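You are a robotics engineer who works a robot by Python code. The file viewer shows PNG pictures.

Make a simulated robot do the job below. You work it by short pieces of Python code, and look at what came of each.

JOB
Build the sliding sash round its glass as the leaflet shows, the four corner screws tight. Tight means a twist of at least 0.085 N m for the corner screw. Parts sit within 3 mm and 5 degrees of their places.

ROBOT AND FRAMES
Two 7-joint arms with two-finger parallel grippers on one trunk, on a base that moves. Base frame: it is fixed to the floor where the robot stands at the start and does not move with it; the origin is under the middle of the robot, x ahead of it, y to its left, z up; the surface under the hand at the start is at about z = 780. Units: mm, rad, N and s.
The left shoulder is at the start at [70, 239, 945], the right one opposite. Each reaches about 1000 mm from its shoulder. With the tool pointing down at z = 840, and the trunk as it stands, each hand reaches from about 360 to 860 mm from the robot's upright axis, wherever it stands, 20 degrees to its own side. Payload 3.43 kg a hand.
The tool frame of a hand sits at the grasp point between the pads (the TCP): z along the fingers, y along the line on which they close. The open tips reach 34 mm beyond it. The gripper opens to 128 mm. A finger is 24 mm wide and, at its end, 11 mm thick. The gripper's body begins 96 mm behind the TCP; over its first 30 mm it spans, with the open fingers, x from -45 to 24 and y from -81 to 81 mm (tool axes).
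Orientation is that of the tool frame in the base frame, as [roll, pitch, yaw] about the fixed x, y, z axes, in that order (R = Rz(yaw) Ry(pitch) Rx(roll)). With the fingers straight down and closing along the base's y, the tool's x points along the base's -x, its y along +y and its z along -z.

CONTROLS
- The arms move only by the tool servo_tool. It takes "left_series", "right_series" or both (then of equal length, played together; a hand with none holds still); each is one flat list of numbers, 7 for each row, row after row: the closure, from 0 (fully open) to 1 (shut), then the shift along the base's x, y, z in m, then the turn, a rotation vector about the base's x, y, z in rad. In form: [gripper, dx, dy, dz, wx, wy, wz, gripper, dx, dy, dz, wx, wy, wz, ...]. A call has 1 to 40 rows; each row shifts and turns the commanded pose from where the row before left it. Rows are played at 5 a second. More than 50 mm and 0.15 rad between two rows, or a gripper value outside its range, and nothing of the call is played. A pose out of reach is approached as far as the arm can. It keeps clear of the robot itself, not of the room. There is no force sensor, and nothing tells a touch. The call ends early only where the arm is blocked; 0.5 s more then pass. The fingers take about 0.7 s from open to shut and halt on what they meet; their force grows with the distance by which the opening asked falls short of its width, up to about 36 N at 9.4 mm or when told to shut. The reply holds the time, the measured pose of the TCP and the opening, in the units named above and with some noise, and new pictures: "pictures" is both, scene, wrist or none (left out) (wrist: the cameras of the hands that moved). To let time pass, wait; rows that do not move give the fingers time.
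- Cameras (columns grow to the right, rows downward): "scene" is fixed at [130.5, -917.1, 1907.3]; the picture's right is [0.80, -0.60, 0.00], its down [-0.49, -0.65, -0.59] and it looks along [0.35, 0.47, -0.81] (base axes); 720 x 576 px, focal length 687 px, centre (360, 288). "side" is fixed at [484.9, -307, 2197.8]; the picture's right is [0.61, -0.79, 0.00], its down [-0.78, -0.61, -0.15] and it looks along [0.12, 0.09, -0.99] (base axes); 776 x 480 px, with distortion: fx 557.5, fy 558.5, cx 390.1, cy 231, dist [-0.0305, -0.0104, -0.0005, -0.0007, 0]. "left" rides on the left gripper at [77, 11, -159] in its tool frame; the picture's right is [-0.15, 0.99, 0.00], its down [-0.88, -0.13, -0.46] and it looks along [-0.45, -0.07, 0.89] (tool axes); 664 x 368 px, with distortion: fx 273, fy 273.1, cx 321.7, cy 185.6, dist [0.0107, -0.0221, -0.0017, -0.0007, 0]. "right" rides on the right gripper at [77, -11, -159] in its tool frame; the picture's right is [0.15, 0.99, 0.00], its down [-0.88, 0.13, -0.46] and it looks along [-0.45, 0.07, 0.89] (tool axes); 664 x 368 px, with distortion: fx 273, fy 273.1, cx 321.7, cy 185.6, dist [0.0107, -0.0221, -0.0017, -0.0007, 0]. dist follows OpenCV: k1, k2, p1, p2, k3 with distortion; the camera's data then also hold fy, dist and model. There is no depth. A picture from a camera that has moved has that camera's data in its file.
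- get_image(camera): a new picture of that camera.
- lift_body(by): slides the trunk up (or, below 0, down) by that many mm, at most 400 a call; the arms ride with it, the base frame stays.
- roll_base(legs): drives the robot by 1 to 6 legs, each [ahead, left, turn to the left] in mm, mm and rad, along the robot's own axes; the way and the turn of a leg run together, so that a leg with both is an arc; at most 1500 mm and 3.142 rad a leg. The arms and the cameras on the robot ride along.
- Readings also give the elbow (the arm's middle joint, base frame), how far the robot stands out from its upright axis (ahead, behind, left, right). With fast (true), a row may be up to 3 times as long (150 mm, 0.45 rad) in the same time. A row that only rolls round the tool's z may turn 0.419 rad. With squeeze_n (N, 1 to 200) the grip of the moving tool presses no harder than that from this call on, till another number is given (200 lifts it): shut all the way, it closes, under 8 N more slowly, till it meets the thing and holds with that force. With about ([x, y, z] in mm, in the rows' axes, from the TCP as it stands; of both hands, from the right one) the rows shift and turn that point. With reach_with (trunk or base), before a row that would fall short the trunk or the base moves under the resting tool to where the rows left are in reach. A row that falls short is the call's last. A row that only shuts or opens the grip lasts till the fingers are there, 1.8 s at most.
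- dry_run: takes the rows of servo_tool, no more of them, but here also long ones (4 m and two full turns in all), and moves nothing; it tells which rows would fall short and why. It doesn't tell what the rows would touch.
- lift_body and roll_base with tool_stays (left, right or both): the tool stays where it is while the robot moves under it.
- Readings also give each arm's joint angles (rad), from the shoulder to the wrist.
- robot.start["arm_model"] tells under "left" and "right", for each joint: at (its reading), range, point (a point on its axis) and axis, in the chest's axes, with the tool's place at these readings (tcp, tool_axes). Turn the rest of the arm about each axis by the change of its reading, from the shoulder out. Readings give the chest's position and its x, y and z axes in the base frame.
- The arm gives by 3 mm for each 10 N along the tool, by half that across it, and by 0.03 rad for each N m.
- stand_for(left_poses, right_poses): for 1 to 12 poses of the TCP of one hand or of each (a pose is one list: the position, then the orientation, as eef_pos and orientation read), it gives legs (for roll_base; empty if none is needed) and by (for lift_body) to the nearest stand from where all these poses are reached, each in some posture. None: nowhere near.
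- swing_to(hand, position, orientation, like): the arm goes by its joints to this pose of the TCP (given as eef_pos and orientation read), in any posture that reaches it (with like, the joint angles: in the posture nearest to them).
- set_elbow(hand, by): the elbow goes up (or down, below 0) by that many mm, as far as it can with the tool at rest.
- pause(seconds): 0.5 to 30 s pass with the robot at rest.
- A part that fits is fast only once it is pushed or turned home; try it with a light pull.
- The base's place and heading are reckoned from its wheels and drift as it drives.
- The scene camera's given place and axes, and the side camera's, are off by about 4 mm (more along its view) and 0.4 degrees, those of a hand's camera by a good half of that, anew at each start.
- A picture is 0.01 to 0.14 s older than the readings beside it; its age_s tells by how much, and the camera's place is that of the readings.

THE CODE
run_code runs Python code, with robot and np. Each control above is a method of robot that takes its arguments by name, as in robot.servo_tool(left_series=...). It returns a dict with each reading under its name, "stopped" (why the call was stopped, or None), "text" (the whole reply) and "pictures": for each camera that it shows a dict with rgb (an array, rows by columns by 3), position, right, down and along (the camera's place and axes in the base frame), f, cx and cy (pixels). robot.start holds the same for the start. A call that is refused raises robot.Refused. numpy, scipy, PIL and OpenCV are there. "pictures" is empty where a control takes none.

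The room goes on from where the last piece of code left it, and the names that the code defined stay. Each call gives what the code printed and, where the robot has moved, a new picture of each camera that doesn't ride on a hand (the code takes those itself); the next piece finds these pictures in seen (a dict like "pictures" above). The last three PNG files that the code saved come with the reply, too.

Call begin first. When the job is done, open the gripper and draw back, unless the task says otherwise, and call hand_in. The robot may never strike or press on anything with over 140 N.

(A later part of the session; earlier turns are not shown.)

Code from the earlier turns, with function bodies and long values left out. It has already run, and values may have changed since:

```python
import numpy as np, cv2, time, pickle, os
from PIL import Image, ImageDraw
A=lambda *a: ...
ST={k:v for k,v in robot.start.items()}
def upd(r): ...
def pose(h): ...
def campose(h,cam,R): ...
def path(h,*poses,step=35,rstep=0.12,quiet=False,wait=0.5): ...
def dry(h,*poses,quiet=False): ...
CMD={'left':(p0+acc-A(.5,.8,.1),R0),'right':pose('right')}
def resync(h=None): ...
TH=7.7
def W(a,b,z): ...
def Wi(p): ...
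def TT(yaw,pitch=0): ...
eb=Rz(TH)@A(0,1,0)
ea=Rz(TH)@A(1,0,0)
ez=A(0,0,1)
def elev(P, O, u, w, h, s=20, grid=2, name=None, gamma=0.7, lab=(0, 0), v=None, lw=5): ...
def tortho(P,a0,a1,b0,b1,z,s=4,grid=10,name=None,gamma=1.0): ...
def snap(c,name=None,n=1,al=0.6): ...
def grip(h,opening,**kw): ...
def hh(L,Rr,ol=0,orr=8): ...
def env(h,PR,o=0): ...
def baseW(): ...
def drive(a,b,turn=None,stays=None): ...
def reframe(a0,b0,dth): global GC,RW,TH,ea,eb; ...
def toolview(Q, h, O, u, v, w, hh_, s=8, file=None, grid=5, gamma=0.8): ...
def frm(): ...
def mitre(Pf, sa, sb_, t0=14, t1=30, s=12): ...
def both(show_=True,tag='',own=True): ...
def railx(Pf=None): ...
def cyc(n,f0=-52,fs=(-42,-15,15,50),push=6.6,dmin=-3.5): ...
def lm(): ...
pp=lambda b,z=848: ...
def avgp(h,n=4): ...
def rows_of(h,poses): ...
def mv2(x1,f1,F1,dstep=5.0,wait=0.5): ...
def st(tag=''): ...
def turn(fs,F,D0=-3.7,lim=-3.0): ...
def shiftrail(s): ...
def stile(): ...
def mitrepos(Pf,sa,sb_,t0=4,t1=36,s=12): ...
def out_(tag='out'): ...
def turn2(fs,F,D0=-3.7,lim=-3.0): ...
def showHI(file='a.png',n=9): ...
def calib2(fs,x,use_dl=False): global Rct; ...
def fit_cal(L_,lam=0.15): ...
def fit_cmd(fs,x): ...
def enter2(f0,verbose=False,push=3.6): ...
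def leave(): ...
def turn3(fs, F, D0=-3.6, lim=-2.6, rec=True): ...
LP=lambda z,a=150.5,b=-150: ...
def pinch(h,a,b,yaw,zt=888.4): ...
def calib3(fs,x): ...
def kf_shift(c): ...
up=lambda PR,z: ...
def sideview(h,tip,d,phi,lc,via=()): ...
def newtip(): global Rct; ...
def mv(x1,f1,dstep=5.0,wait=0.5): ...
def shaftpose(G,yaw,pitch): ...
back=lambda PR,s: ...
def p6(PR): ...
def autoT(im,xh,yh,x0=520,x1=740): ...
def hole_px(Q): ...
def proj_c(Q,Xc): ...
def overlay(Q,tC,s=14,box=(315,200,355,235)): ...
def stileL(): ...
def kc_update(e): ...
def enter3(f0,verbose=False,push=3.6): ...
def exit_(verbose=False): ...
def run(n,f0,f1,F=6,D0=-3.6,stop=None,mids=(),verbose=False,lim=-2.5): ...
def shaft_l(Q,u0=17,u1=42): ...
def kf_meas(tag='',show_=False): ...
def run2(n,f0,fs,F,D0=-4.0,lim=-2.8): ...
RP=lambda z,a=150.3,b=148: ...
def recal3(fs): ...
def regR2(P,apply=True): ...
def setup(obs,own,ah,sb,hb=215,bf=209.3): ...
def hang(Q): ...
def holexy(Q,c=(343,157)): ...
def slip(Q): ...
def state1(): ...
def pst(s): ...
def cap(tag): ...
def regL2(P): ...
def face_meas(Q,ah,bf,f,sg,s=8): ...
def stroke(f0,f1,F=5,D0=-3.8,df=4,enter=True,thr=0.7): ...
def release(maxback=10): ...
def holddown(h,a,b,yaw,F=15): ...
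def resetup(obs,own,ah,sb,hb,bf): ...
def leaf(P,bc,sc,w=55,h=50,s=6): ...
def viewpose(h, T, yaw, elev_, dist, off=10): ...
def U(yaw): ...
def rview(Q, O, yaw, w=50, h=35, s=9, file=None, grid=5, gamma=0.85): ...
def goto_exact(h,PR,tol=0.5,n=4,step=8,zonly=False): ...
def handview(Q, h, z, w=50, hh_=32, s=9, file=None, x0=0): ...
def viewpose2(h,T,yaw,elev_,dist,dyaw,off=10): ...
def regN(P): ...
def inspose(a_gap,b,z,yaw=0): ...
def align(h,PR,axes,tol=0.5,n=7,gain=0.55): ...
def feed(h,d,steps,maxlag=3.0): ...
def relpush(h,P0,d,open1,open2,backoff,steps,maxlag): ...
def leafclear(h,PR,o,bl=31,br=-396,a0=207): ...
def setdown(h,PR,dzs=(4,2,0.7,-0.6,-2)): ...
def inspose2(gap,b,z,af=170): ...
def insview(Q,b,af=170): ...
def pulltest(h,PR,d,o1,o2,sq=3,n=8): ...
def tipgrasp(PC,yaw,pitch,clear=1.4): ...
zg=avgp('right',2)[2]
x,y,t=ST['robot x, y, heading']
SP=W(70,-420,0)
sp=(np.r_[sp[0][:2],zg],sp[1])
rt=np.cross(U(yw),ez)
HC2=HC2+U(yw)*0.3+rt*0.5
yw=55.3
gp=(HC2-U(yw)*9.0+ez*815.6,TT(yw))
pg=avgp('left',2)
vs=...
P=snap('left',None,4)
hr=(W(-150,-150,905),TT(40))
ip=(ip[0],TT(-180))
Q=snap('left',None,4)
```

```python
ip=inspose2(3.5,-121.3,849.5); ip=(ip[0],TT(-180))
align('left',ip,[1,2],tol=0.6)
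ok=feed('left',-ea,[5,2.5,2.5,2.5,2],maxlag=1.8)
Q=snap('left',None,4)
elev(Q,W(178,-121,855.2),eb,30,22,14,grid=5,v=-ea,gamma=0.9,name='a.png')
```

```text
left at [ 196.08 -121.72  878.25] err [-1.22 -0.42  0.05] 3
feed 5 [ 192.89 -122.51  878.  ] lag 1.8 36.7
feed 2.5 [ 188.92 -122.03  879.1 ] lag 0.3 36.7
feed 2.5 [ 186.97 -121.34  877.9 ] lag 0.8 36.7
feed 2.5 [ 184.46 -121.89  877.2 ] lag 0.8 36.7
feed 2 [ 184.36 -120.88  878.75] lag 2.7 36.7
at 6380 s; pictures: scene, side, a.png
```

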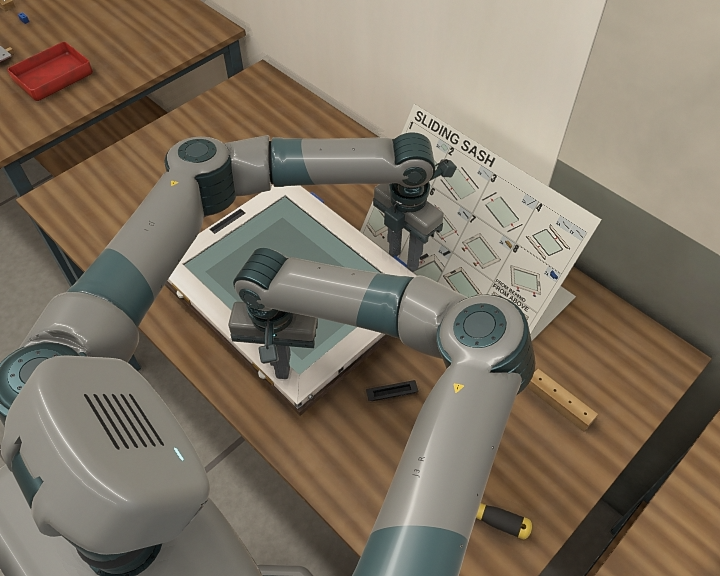

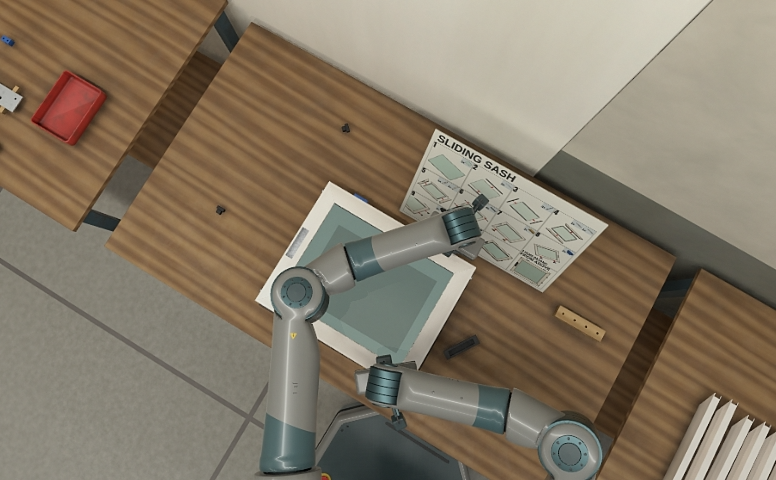

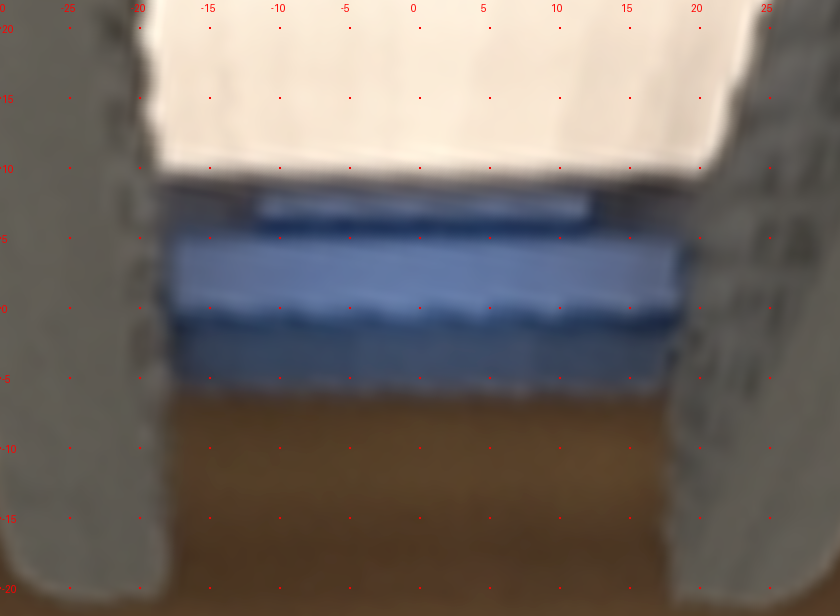

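```python
path('left',(CMD['left'][0]+ea*1.5,CMD['left'][1]),quiet=True)
grip('left',42); grip('left',48)
path('left',(W(198,-121.3,878.4),TT(-180)),quiet=True,step=4)
grip('left',10); print(avgp('left',2))
feed('left',-ea,[5,3,2,2,2,1.5,1.5,1.5,1.5],maxlag=5.2); print(avgp('right',1))
path('left',(W(198,-121.3,878.6),TT(-180)),quiet=True,step=6)
grip('left',48)
pulltest('left',(W(184.0,-121.3,878.6),TT(-180)),-ea,41,48)
path('left',(W(198,-121,882),TT(-180)),(W(195,-120,930),TT(-180)),quiet=True,step=15)
lc=campose('left',W(173,-115,1068),TT(-180,-3)); print(env('left',lc,48),hh(lc,CMD['right'],48,0))
path('left',up(lc,30),lc,quiet=True); P=snap('left',None,5)
elev(P,W(175,-121,856),eb,30,14,16,grid=5,v=-ea,gamma=0.8,name='a.png')
```

```text
left opening 41.8
left opening 47.7
left opening 9.5
[ 199.17 -121.92  880.35]
feed 5 [ 193.16 -121.28  881.9 ] lag 0.2 9.5
feed 3 [ 191.66 -122.24  880.45] lag 1.7 9.5
feed 2 [ 189.91 -121.62  880.5 ] lag 1.9 9.5
feed 2 [ 188.63 -120.79  879.6 ] lag 2.6 9.4
feed 2 [ 188.11 -120.99  880.3 ] lag 4.0 9.4
feed 1.5 [ 187.69 -121.2   881.1 ] lag 5.2 9.4
feed 1.5 [ 187.48 -121.28  881.2 ] lag 6.5 9.4
[-149.33 -149.5   892.1 ]
left opening 47.6
left at [ 182.99 -122.05  878.6 ] err [-1.01 -0.75  0.  ] 1
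left opening 40.8
left opening 37.9
[ 183.49 -122.    879.  ]
[ 185.3 -121.3  877.9] lag 0.1 37.9
[ 185.7 -120.4  879. ] lag -1.5 37.9
[ 188.9 -120.8  879.2] lag -0.2 37.6
[ 192.1 -121.8  878.4] lag 0.9 17.5
left opening 47.5
{'table': 90, 'sash': 12, 'block': 299, 'leaf': 121} 101.4
at 6428 s; pictures: scene, side, a.png
```

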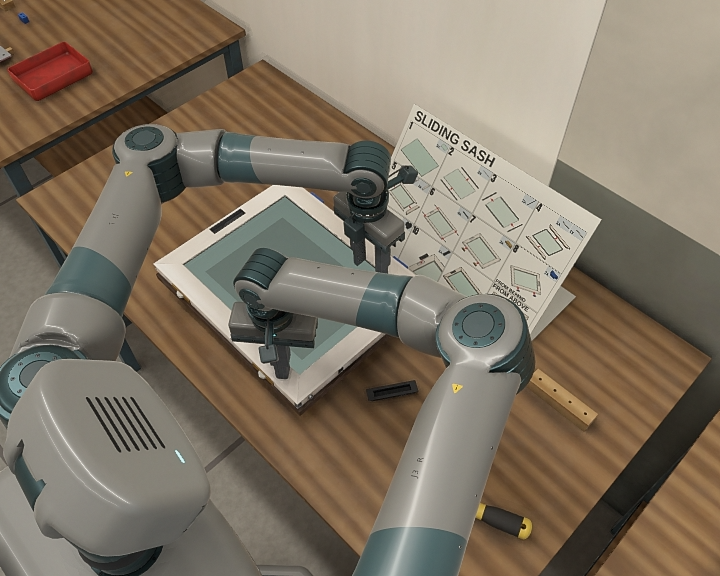

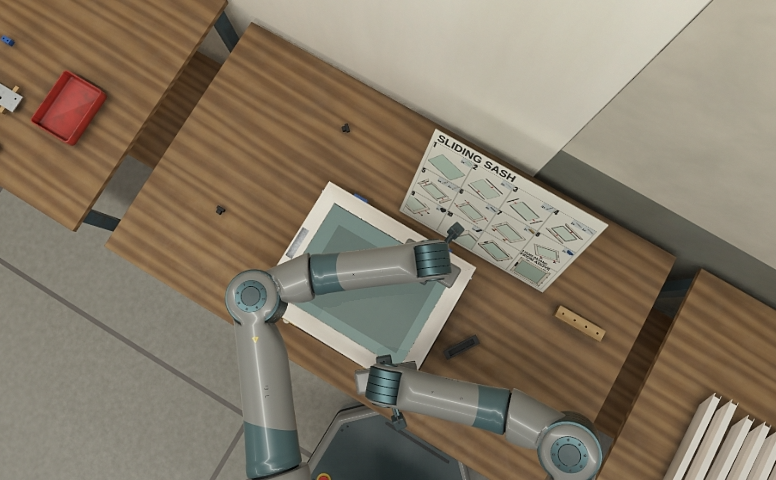

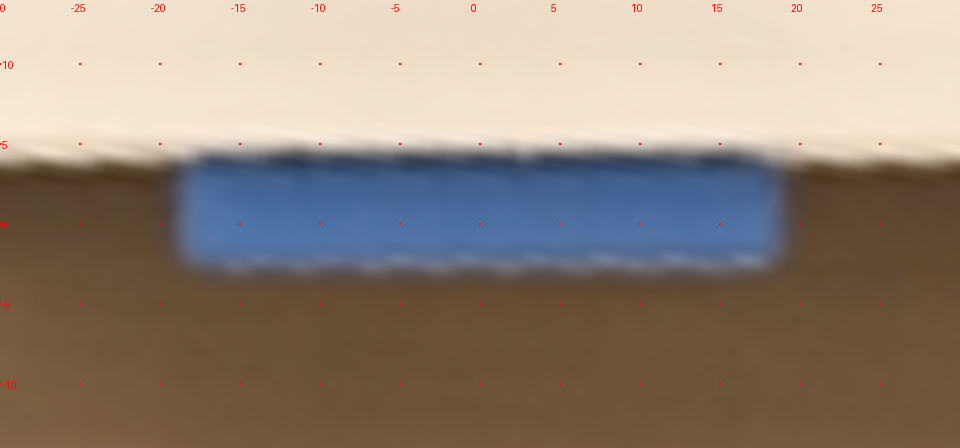

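```python
path('left',up(CMD['left'],70),(W(30,-110,1030),TT(-100)),(W(-30,-110,1060),TT(-20)),quiet=True); grip('left',0)
path('right',up(CMD['right'],16),quiet=True,step=6); path('right',up(CMD['right'],90),(W(-100,-450,1040),TT(20)),(W(-40,-620,1060),TT(0)),quiet=True)
drive(-620,-380); drive(-620,365,turn=0); drive(-545,365)
lc=campose('left',W(-45,426,1000),TT(0,-3)); print(env('left',lc),dry('left',up(lc,80),lc))
path('left',up(lc,80),lc,quiet=True); PB=snap('left',None,5)
tortho(PB,-70,10,386,466,791,s=11,grid=10,name='a.png',gamma=0.6)
```

```text
left opening 0.0
drive None [-619.5 -378.7   -0.6] L [-110. -110. 1062.] R [-122. -620. 1060.]
drive None [-623.5  374.1   -0.4] L [-115.  644. 1062.] R [-124.  135. 1060.]
drive None [-543.8  367.7   -0.4] L [ -37.  637. 1062.] R [ -46.  127. 1059.]
4 rows: every row is in reach
{'table': 22, 'sash': 145, 'block': 783, 'leaf': 999} True
at 6455 s; pictures: scene, side, a.png
```

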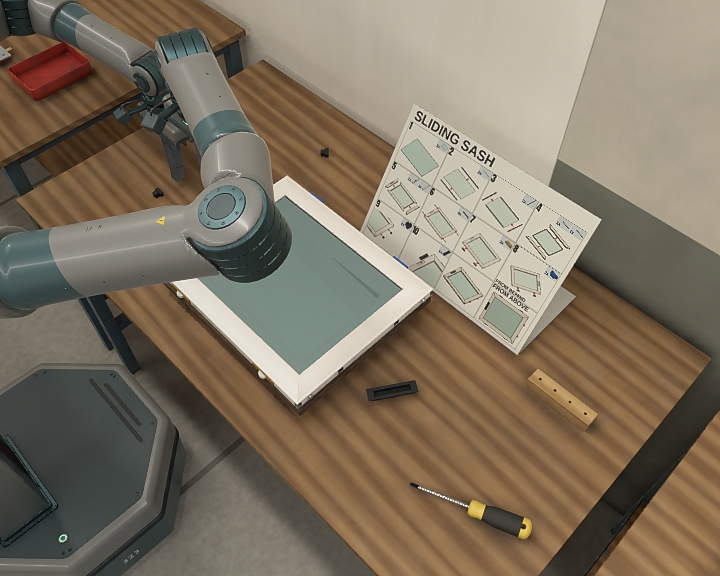

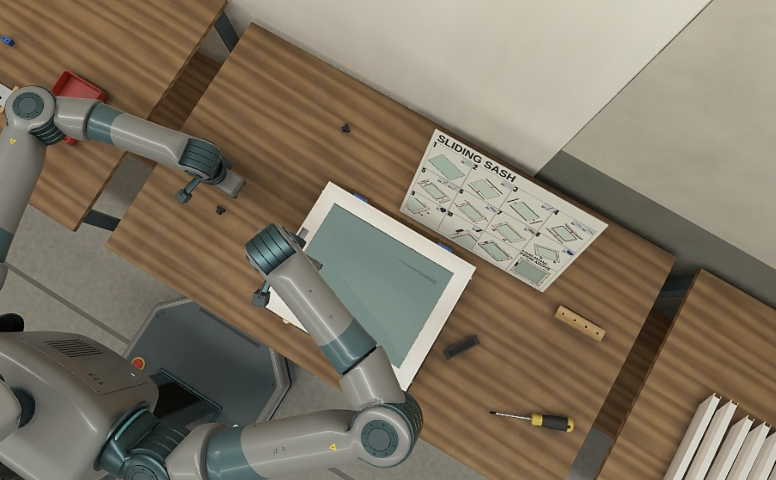

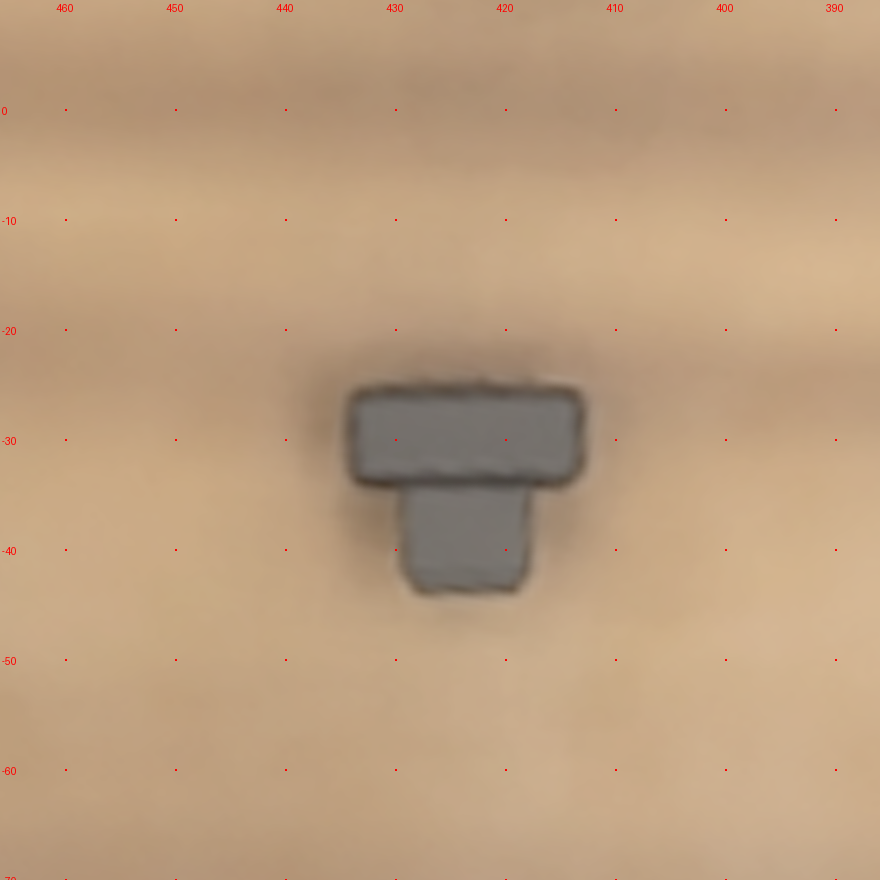

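```python
T=W(-34,423.6,786)
lc=viewpose('left',T,-90,27,205,off=10); print(Wi(lc[0]),env('left',lc),dry('left',up(CMD['left'],60),up(lc,60),lc))
path('left',up(CMD['left'],60),up(lc,60),lc,quiet=True); P=snap('left',None,5)
a=np.array(elev(P,W(-34,434.3,786),-ea,25,14,18,grid=5,gamma=0.55)); b=np.array(elev(P,W(-34,429.5,786),-ea,25,14,18,grid=5,gamma=0.55))
Image.fromarray(np.vstack([a,b])).save('a.png')
```

```text
7 rows: every row is in reach
[-45.    432.934 844.874] {'table': 35, 'sash': 190, 'block': 861, 'leaf': 999} True
at 6460 s; pictures: scene, side, a.png
```

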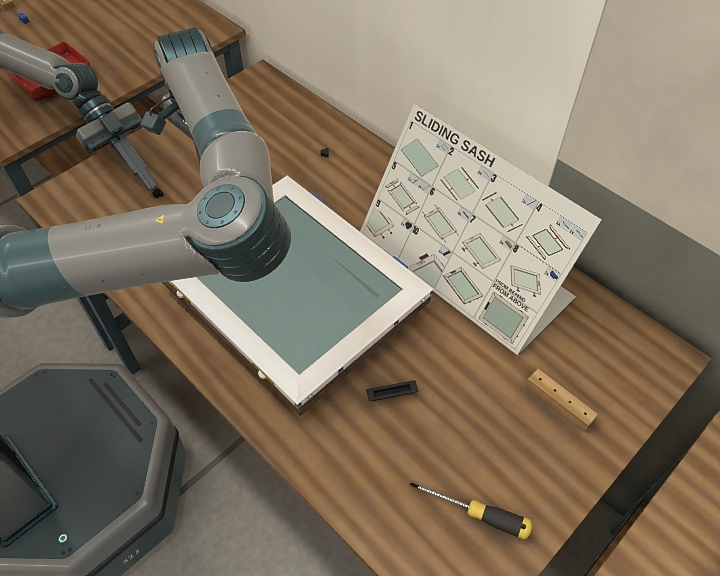

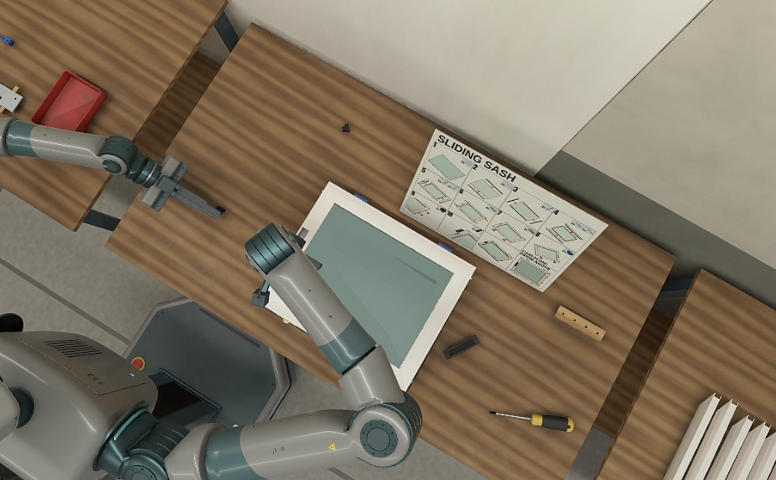

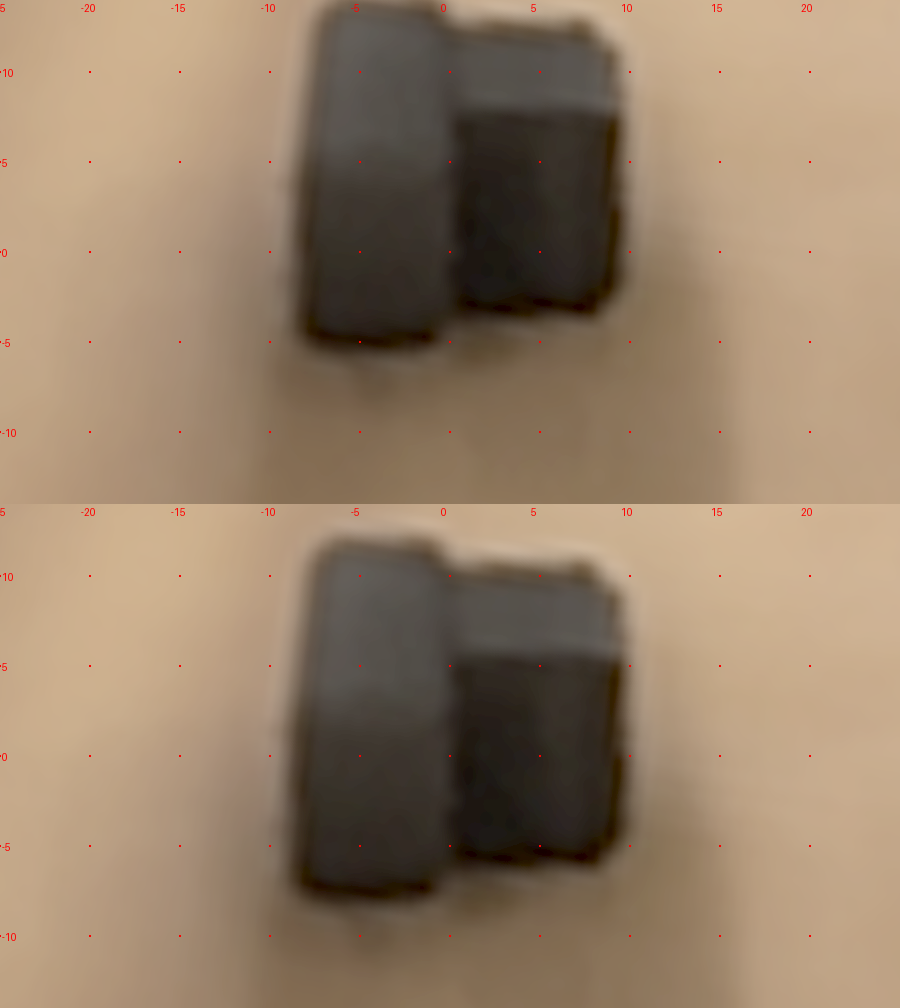

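```python
path('left',up(CMD['left'],100),(W(-40,660,1050),TT(-30,10)),quiet=True)
HB=W(-29.7,423.6,0); yw=180.0
gp=(HB-U(yw)*7.0+ez*815.6,TT(yw))
vs=[(W(-30,250,1020),TT(60)),(W(-20,380,980),TT(130)),up(gp,110),up(gp,22)]; print(dry('right',*vs,gp))
grip('right',38)
path('right',*vs,quiet=True)
Q=snap('right',None,5); rview(Q,HB+ez*791.5,yw,w=35,h=25,file='a.png',s=13,gamma=0.6); print(avgp('right',1))
```

```text
12 rows: every row is in reach
True
right opening 37.9
[-21.69 425.14 837.  ]
at 6474 s; pictures: scene, side, a.png
```

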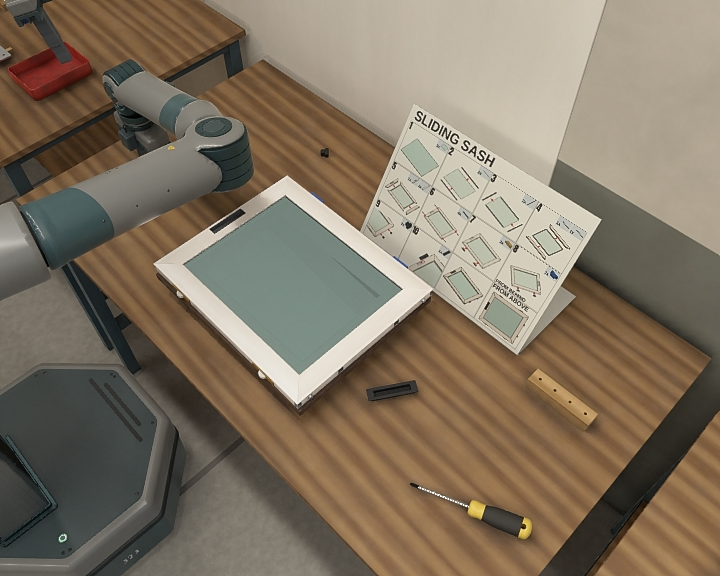

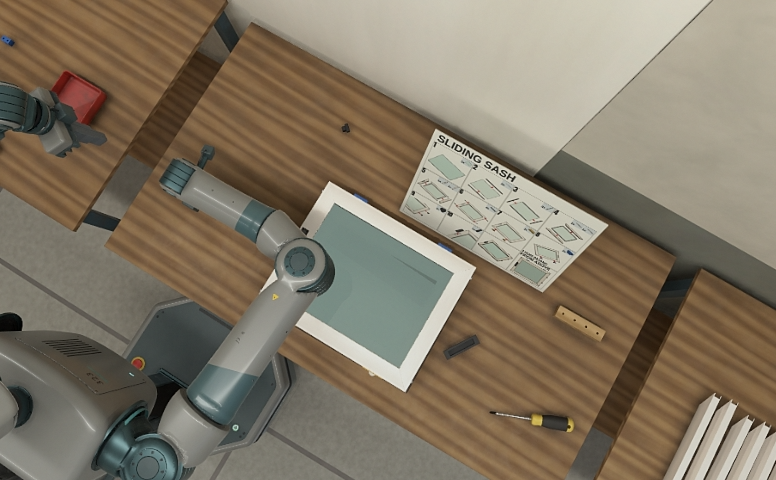

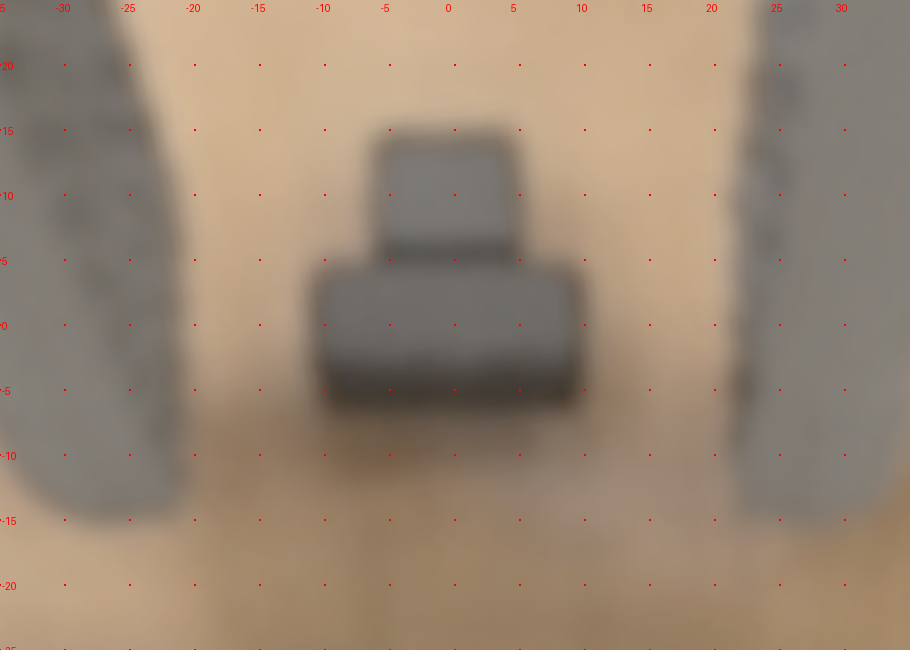

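```python
gp=(W(-29.7+7.2,424.1,815.6),TT(180))
path('right',up(gp,8),quiet=True,step=10); align('right',gp,[0,2],tol=0.7,n=6)
for o in (28,23,18,0): grip('right',o)
pg=avgp('right',2); print(pg)
Q=snap('right',None,5); toolview(Q,'right',A(-8,0,pg[2]-791.6),A(0,-1,0),A(-1,0,0),30,22,s=14,file='b.png',grid=5,gamma=0.6)
path('right',up(CMD['right'],15),quiet=True,step=8); path('right',up(CMD['right'],130),(W(-30,250,1000),TT(130)),(W(-40,160,1020),TT(90)),quiet=True)
path('left',(W(-60,600,1060),TT(0)),quiet=True)
drive(-600,365); drive(-600,-200,turn=0)
path('right',(W(-66,-420,1000),TT(90)),quiet=True)
path('left',campose('left',W(0,-120,1160),TT(-90,-5)),quiet=True)
P=snap('left',None,3)
c,N=regR2(P)
tortho(P,-200,200,-260,0,858.2,s=2.5,grid=20,name='a.png')
```

```text
right at [-22.11 423.87 815.95] err [ 0.39 -0.23  0.35] 0
right opening 28.0
right opening 23.3
right opening 21.1
right opening 20.9
[-21.89 424.05 817.5 ]
drive None [-599.   354.8   -0.6] L [-116.  597. 1059.] R [ -97.  157. 1022.]
drive None [-597.3 -184.9    0.5] L [-117.   57. 1058.] R [ -91. -380. 1022.]
[  -0.001 -211.976] 0.023558596229500444 -174.81549669568145
at 6506 s; pictures: scene, side, b.png, a.png
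```

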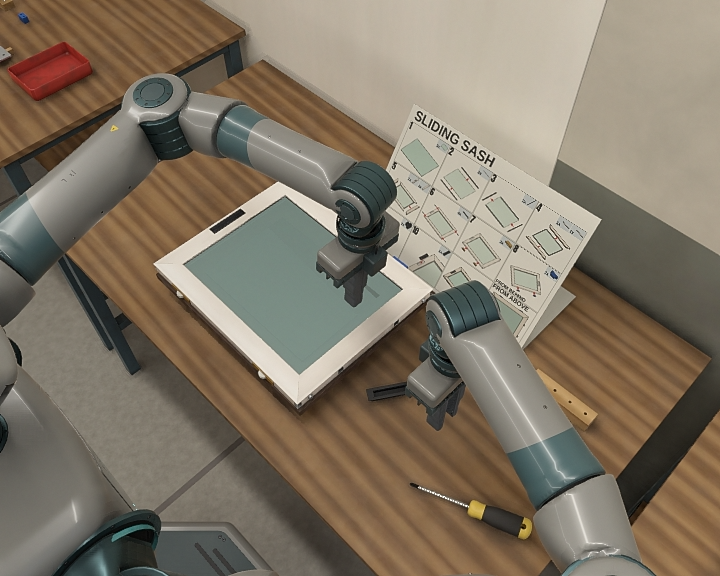

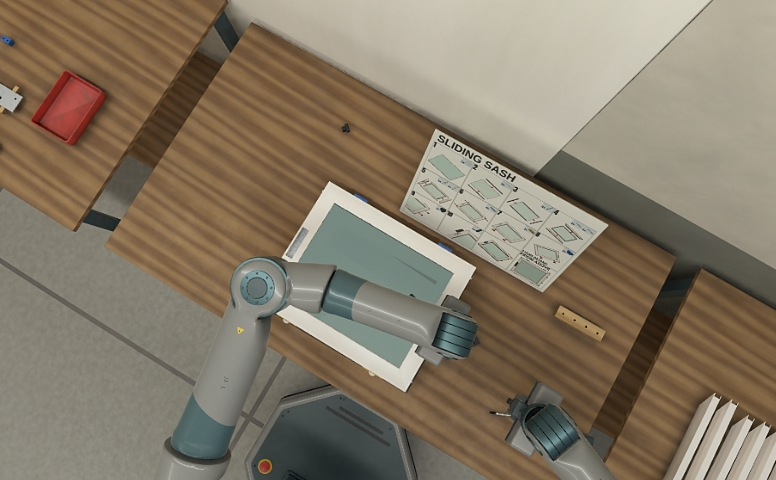

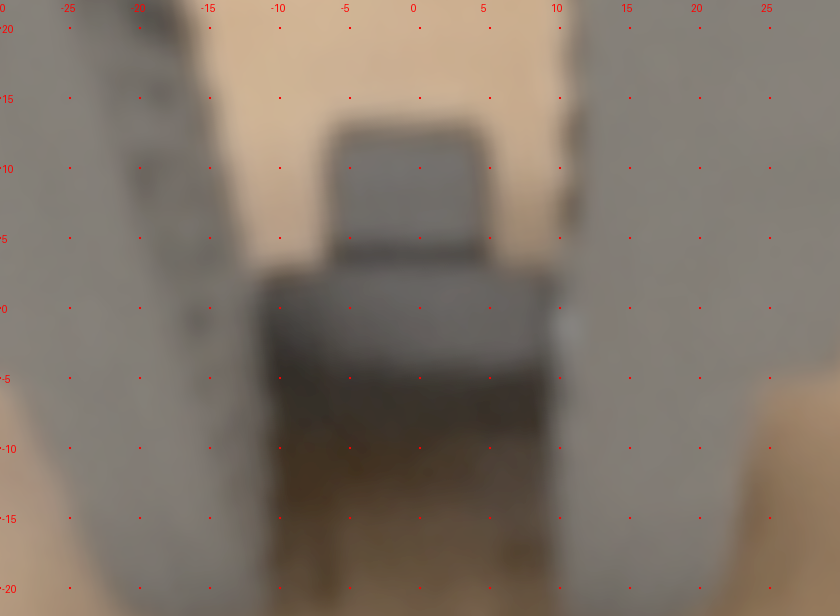

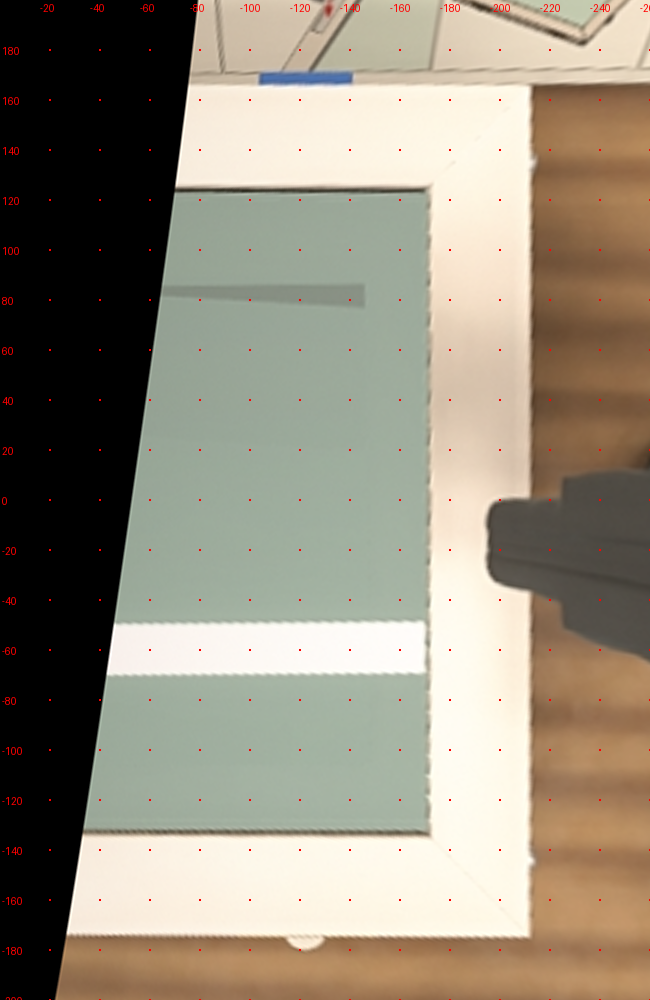

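```python
reframe(N+170-145*c[0],c[1]+209.6,np.degrees(c[0]))
def inhand_side(y0=5.9):
    rp=(W(-40,-380,1040),TT(0)); T=W(-25,-380,1012)
    lc=viewpose2('left',T,-90,-6,205,35,off=17); print(hh(lc,rp,0,21),env('left',lc),dry('left',(W(-20,-150,1060),TT(-45,45)),lc))
    path('right',(W(-40,-480,1040),TT(0)),quiet=True)
    path('left',(W(-20,-150,1060),TT(-45,45)),lc,quiet=True)
    path('right',rp,quiet=True,step=20)
    P=snap('left',None,5)
    toolview(P,'right',A(0,y0,27),A(-1,0,0),A(0,0,-1),30,18,s=16,file='a.png',grid=5,gamma=0.7)
    path('right',(W(-40,-480,1040),TT(0)),quiet=True)
    path('left',(W(-20,-150,1060),TT(-45,45)),(W(-60,50,1020),TT(0)),quiet=True)
inhand_side()
```

```text
GC [ 478.94  -236.657    0.   ] TH 5.49834653955113
5 rows: every row is in reach
32.4 {'table': 177, 'sash': 99, 'block': 224, 'leaf': 217} True
at 6523 s; pictures: scene, side, a.png
```

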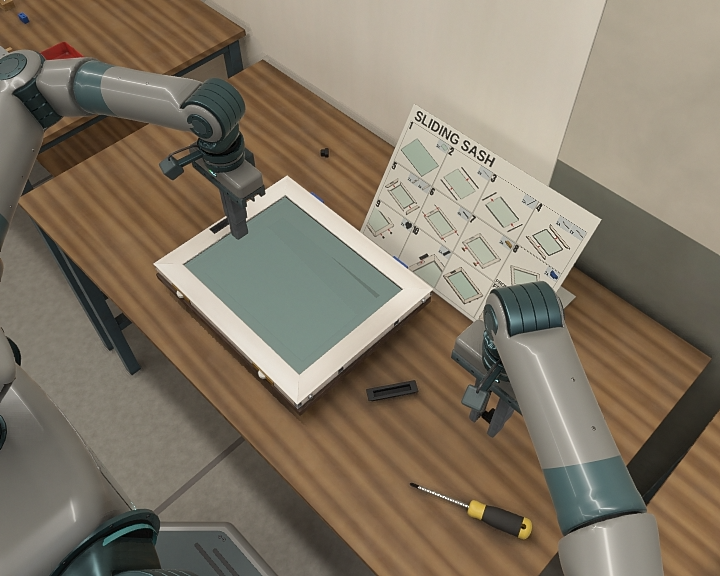

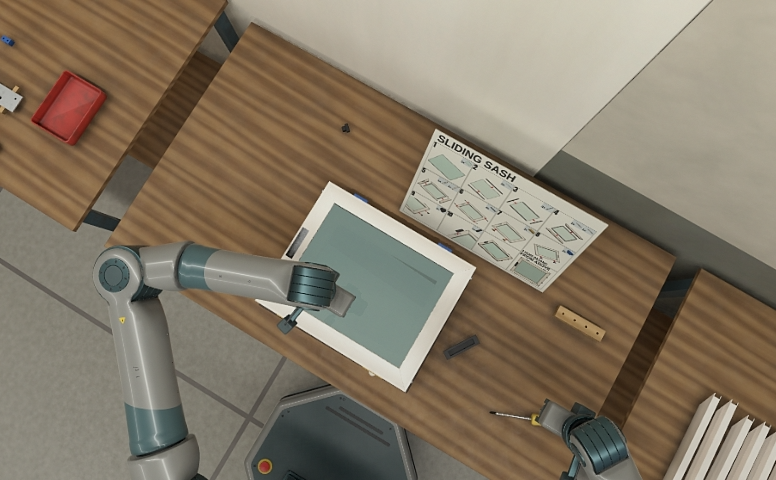

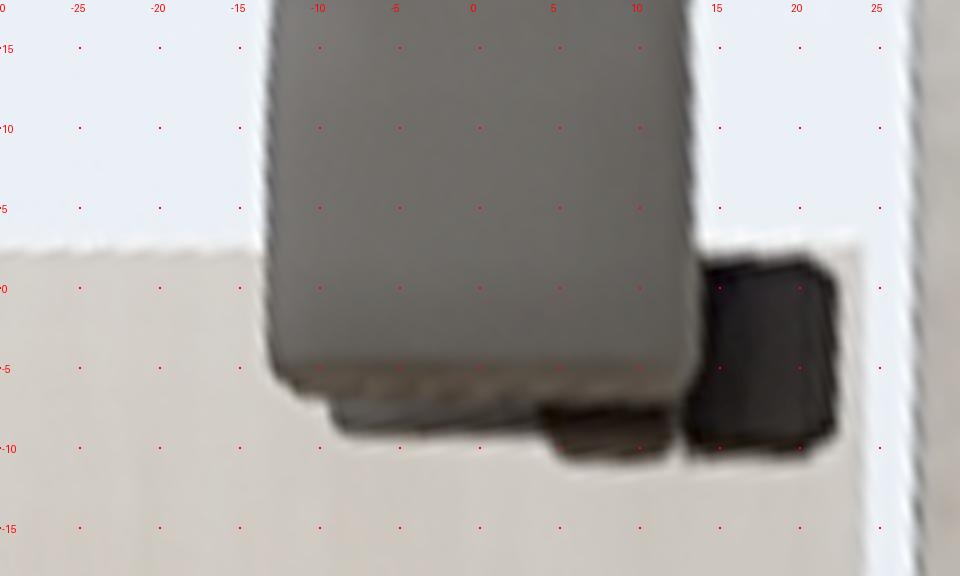

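```python
PART=dict(nose=22.0,zc=30.2)
hl=(W(-72,189,905),TT(0)); print(dry('left',up(hl,80),hl))
path('left',up(hl,80),hl,quiet=True); holddown('left',-72,189,0,F=30)
def inspose3(gap,a,z): return (W(a,-209.6-PART['nose']-gap,z+PART['zc']),TT(90))
ip=inspose3(12,-66,849.5); print(dry('right',(W(-50,-350,1000),TT(45)),up(ip,90),ip))
path('right',(W(-50,-350,1000),TT(45)),up(ip,90),up(ip,10),quiet=True); p=align('right',ip,[0,2],tol=0.9,n=3)
Q=snap('right',None,5)
def insview3(Q,a0):
    a=np.array(elev(Q,W(a0,-209.6,849.5),ea,25,14,16,grid=5,gamma=0.7)); b_=np.array(elev(Q,W(a0,-225,855.2),ea,25,20,16,grid=5,v=eb,gamma=0.6))
    Image.fromarray(np.vstack([a,b_])).save('a.png')
insview3(Q,-66)
```

```text
3 rows: every row is in reach
True
897.0 [-72.67 188.99 898.3 ]
894.5 [-71.85 189.11 897.  ]
893.0 [-72.   188.62 894.5 ]
891.5 [-71.6  187.53 893.05]
890.0 [-73.3  188.65 892.4 ]
888.5 [-73.29 188.75 892.4 ]
887.0 [-73.29 188.75 892.3 ]
885.5 [-73.39 188.76 892.3 ]
884.0 [-73.3  188.65 892.3 ]
882.5 [-73.3  188.65 892.3 ]
5 rows: every row is in reach
True
right at [ -67.57 -244.39  878.9 ] err [-1.57 -0.79 -0.8 ] 2
at 6559 s; pictures: scene, side, a.png
```

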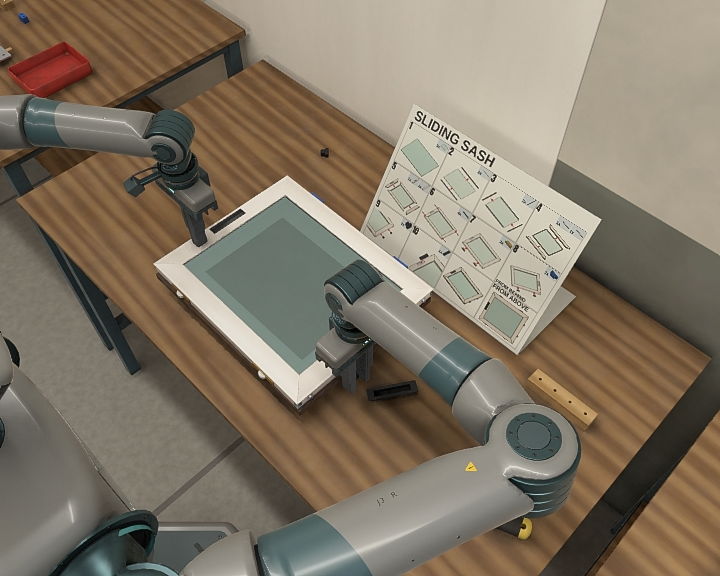

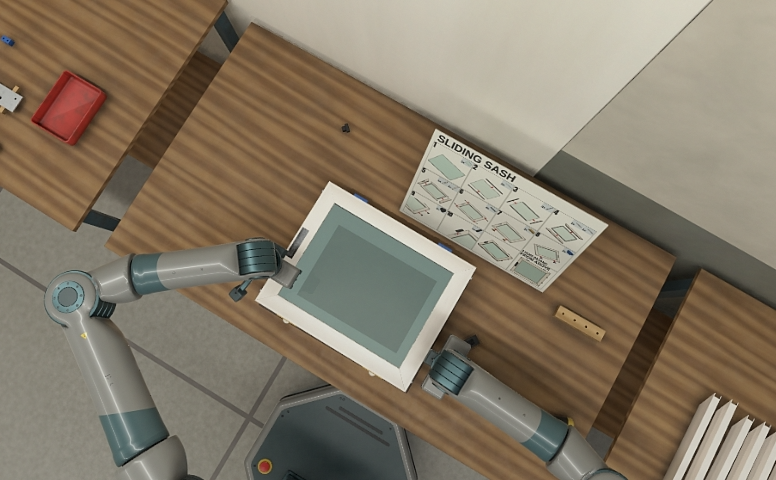

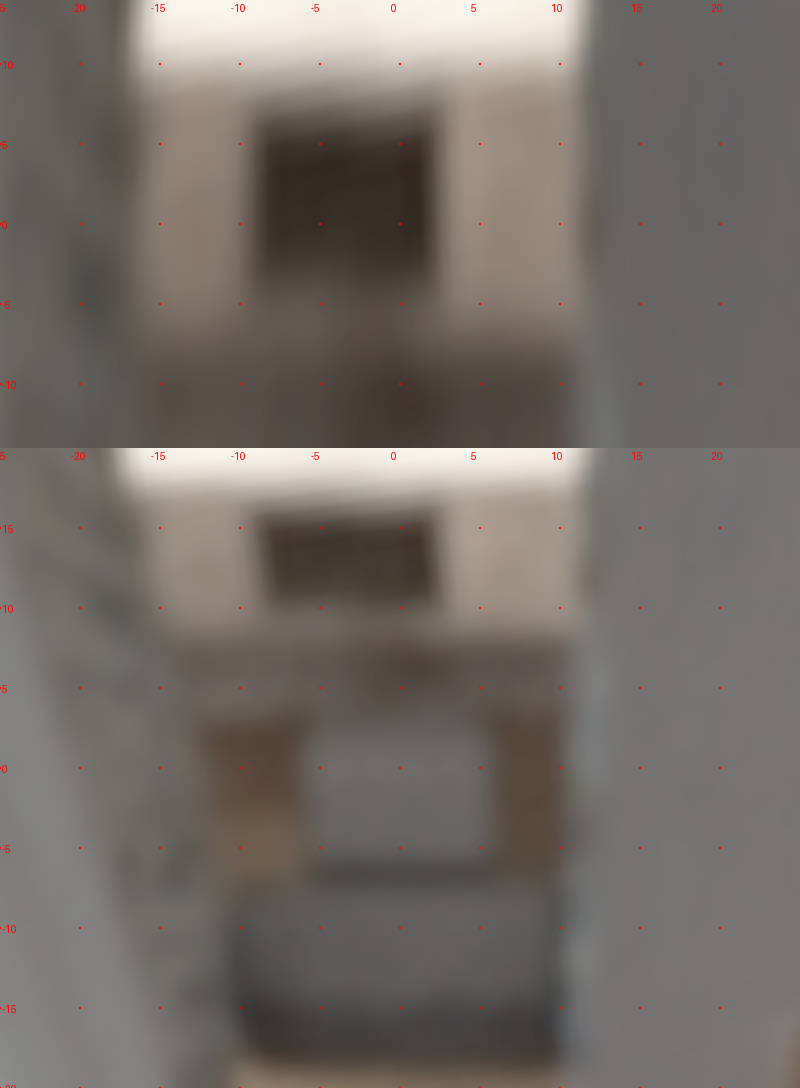

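```python
import inspect
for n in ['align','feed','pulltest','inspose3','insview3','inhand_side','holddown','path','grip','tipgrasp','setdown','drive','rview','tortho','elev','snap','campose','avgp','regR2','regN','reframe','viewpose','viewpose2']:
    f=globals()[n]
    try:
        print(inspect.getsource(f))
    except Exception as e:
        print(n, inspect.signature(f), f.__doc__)
print(PART, CMD)
print(Wi(CMD['right'][0]), Wi(CMD['left'][0]))
```

```text
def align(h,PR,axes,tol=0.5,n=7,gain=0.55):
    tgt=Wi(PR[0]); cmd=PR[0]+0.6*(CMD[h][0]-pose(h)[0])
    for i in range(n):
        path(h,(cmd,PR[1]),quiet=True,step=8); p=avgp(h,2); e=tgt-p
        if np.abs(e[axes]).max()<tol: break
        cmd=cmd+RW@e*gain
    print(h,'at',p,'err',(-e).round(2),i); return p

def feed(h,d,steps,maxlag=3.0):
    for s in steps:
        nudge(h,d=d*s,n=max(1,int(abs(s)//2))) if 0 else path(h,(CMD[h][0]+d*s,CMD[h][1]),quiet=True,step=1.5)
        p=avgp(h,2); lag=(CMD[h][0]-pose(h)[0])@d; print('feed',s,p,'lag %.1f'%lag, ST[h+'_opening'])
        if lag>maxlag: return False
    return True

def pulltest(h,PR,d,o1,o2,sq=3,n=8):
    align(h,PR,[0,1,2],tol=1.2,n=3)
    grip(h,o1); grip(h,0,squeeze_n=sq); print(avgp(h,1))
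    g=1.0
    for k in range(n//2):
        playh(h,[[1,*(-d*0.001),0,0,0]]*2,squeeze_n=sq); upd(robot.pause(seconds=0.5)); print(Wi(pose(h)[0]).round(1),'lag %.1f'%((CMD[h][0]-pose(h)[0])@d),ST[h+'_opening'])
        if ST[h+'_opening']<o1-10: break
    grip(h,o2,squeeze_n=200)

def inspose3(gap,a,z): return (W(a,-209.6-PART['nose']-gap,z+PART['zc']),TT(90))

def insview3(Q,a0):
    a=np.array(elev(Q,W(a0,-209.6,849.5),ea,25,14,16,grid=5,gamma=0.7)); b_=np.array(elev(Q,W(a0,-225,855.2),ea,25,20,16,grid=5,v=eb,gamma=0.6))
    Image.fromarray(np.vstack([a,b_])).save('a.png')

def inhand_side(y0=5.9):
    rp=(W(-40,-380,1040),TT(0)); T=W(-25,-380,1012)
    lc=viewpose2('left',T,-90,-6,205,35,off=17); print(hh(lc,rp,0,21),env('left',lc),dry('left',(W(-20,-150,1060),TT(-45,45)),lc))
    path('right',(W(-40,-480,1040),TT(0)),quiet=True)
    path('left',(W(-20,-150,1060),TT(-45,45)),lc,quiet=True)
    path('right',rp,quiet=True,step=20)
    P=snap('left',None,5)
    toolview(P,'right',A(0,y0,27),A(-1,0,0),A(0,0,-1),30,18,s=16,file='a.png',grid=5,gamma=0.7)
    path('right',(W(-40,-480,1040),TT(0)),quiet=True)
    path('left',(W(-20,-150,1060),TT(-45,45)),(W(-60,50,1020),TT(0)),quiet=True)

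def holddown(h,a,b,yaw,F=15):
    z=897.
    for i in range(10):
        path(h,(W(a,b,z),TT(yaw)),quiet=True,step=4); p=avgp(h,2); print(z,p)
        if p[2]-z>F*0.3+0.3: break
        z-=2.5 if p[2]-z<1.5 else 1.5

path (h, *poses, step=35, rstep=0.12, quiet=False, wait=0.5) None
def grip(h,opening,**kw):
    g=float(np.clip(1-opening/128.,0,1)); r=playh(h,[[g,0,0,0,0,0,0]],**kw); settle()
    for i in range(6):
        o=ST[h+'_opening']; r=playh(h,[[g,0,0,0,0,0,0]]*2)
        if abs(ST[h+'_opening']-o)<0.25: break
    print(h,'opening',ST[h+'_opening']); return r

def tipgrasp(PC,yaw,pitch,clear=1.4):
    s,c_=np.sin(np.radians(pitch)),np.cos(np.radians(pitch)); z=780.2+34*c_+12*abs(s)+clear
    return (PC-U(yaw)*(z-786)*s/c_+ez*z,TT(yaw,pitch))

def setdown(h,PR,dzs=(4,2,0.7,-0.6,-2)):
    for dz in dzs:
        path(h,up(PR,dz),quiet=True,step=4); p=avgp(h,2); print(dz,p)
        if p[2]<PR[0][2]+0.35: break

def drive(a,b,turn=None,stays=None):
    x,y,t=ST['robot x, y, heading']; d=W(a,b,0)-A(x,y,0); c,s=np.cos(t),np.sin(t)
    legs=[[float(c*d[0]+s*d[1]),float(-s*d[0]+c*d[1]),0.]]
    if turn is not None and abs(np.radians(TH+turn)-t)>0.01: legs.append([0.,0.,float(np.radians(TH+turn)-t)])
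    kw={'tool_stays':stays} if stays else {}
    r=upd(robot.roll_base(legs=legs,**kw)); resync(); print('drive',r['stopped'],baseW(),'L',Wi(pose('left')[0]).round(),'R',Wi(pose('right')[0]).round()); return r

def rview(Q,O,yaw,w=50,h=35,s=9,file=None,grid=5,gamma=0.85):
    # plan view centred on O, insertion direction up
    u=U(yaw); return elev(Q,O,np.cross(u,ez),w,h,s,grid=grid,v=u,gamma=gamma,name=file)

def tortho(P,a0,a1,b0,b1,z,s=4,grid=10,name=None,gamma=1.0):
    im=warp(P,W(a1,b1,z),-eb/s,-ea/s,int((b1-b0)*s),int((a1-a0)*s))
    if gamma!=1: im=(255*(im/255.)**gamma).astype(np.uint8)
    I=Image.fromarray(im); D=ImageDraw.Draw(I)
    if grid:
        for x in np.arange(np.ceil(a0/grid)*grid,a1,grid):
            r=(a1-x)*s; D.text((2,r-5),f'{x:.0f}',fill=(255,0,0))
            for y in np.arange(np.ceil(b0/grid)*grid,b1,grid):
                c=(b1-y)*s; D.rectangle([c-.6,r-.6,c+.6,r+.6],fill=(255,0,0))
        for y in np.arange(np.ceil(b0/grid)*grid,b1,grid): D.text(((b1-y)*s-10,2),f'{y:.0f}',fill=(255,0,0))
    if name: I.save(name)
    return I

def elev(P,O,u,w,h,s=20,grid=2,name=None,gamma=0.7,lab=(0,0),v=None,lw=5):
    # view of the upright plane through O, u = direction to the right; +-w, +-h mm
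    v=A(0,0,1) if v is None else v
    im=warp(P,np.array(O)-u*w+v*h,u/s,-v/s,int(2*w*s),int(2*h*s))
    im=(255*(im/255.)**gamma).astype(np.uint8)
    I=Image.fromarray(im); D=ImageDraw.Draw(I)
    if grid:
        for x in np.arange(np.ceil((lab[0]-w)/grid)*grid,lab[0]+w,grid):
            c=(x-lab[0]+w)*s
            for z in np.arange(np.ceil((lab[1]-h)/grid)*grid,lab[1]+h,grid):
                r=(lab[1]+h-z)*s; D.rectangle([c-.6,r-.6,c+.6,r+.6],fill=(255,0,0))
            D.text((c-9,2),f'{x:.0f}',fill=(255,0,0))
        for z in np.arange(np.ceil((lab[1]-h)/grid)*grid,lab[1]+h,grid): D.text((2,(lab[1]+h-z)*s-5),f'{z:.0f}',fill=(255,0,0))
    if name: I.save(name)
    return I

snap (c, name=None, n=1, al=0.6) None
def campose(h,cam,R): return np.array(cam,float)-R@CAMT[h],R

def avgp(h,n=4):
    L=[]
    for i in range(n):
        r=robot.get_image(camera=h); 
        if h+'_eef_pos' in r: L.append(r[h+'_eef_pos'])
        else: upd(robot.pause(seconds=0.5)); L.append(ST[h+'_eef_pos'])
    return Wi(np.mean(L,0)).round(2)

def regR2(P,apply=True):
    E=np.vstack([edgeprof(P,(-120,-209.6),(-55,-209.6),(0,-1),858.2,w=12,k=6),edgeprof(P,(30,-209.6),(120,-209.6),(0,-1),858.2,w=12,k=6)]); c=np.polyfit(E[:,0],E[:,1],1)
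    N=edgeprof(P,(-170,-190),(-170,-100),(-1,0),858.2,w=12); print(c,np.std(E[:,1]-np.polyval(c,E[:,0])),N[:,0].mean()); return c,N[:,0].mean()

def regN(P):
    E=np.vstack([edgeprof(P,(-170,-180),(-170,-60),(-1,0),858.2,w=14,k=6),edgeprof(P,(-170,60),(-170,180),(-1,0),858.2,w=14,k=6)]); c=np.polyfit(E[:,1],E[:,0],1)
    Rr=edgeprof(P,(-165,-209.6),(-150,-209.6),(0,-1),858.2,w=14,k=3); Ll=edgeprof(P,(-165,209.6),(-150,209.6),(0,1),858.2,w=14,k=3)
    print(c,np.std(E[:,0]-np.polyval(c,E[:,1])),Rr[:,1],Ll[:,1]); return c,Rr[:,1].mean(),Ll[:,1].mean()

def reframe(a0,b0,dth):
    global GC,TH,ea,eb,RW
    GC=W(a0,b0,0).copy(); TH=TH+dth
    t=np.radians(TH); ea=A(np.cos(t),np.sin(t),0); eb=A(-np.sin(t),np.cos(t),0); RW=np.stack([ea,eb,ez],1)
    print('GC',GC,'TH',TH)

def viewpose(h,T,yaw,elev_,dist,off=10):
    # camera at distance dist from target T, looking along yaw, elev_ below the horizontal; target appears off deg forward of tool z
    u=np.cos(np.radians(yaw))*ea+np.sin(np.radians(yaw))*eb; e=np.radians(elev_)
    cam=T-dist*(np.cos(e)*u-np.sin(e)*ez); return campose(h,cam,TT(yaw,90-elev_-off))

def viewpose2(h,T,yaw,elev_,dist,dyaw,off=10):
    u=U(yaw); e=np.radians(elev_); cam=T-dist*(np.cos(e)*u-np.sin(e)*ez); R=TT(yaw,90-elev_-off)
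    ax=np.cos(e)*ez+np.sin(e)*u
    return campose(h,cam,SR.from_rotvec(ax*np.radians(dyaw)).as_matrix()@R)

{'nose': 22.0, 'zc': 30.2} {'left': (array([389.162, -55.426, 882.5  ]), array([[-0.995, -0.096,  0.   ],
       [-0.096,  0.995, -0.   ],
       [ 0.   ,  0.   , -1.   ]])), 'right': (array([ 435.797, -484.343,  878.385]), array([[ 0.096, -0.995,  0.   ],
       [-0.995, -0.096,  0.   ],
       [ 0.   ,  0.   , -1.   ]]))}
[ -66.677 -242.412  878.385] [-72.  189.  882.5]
at 6559 s; pictures: none, as the robot has not moved
```

```python
align('right',inspose3(3.5,-70.5,849.5),[0,2],tol=0.6)
Q=snap('right',None,4); insview3(Q,-70.5)
Image.fromarray(Q['rgb']).resize((1328,736)).save('b.png')
```

```text
right at [ -70.13 -234.5   880.1 ] err [0.37 0.6  0.4 ] 1
at 6563 s; pictures: scene, side, a.png, b.png
```

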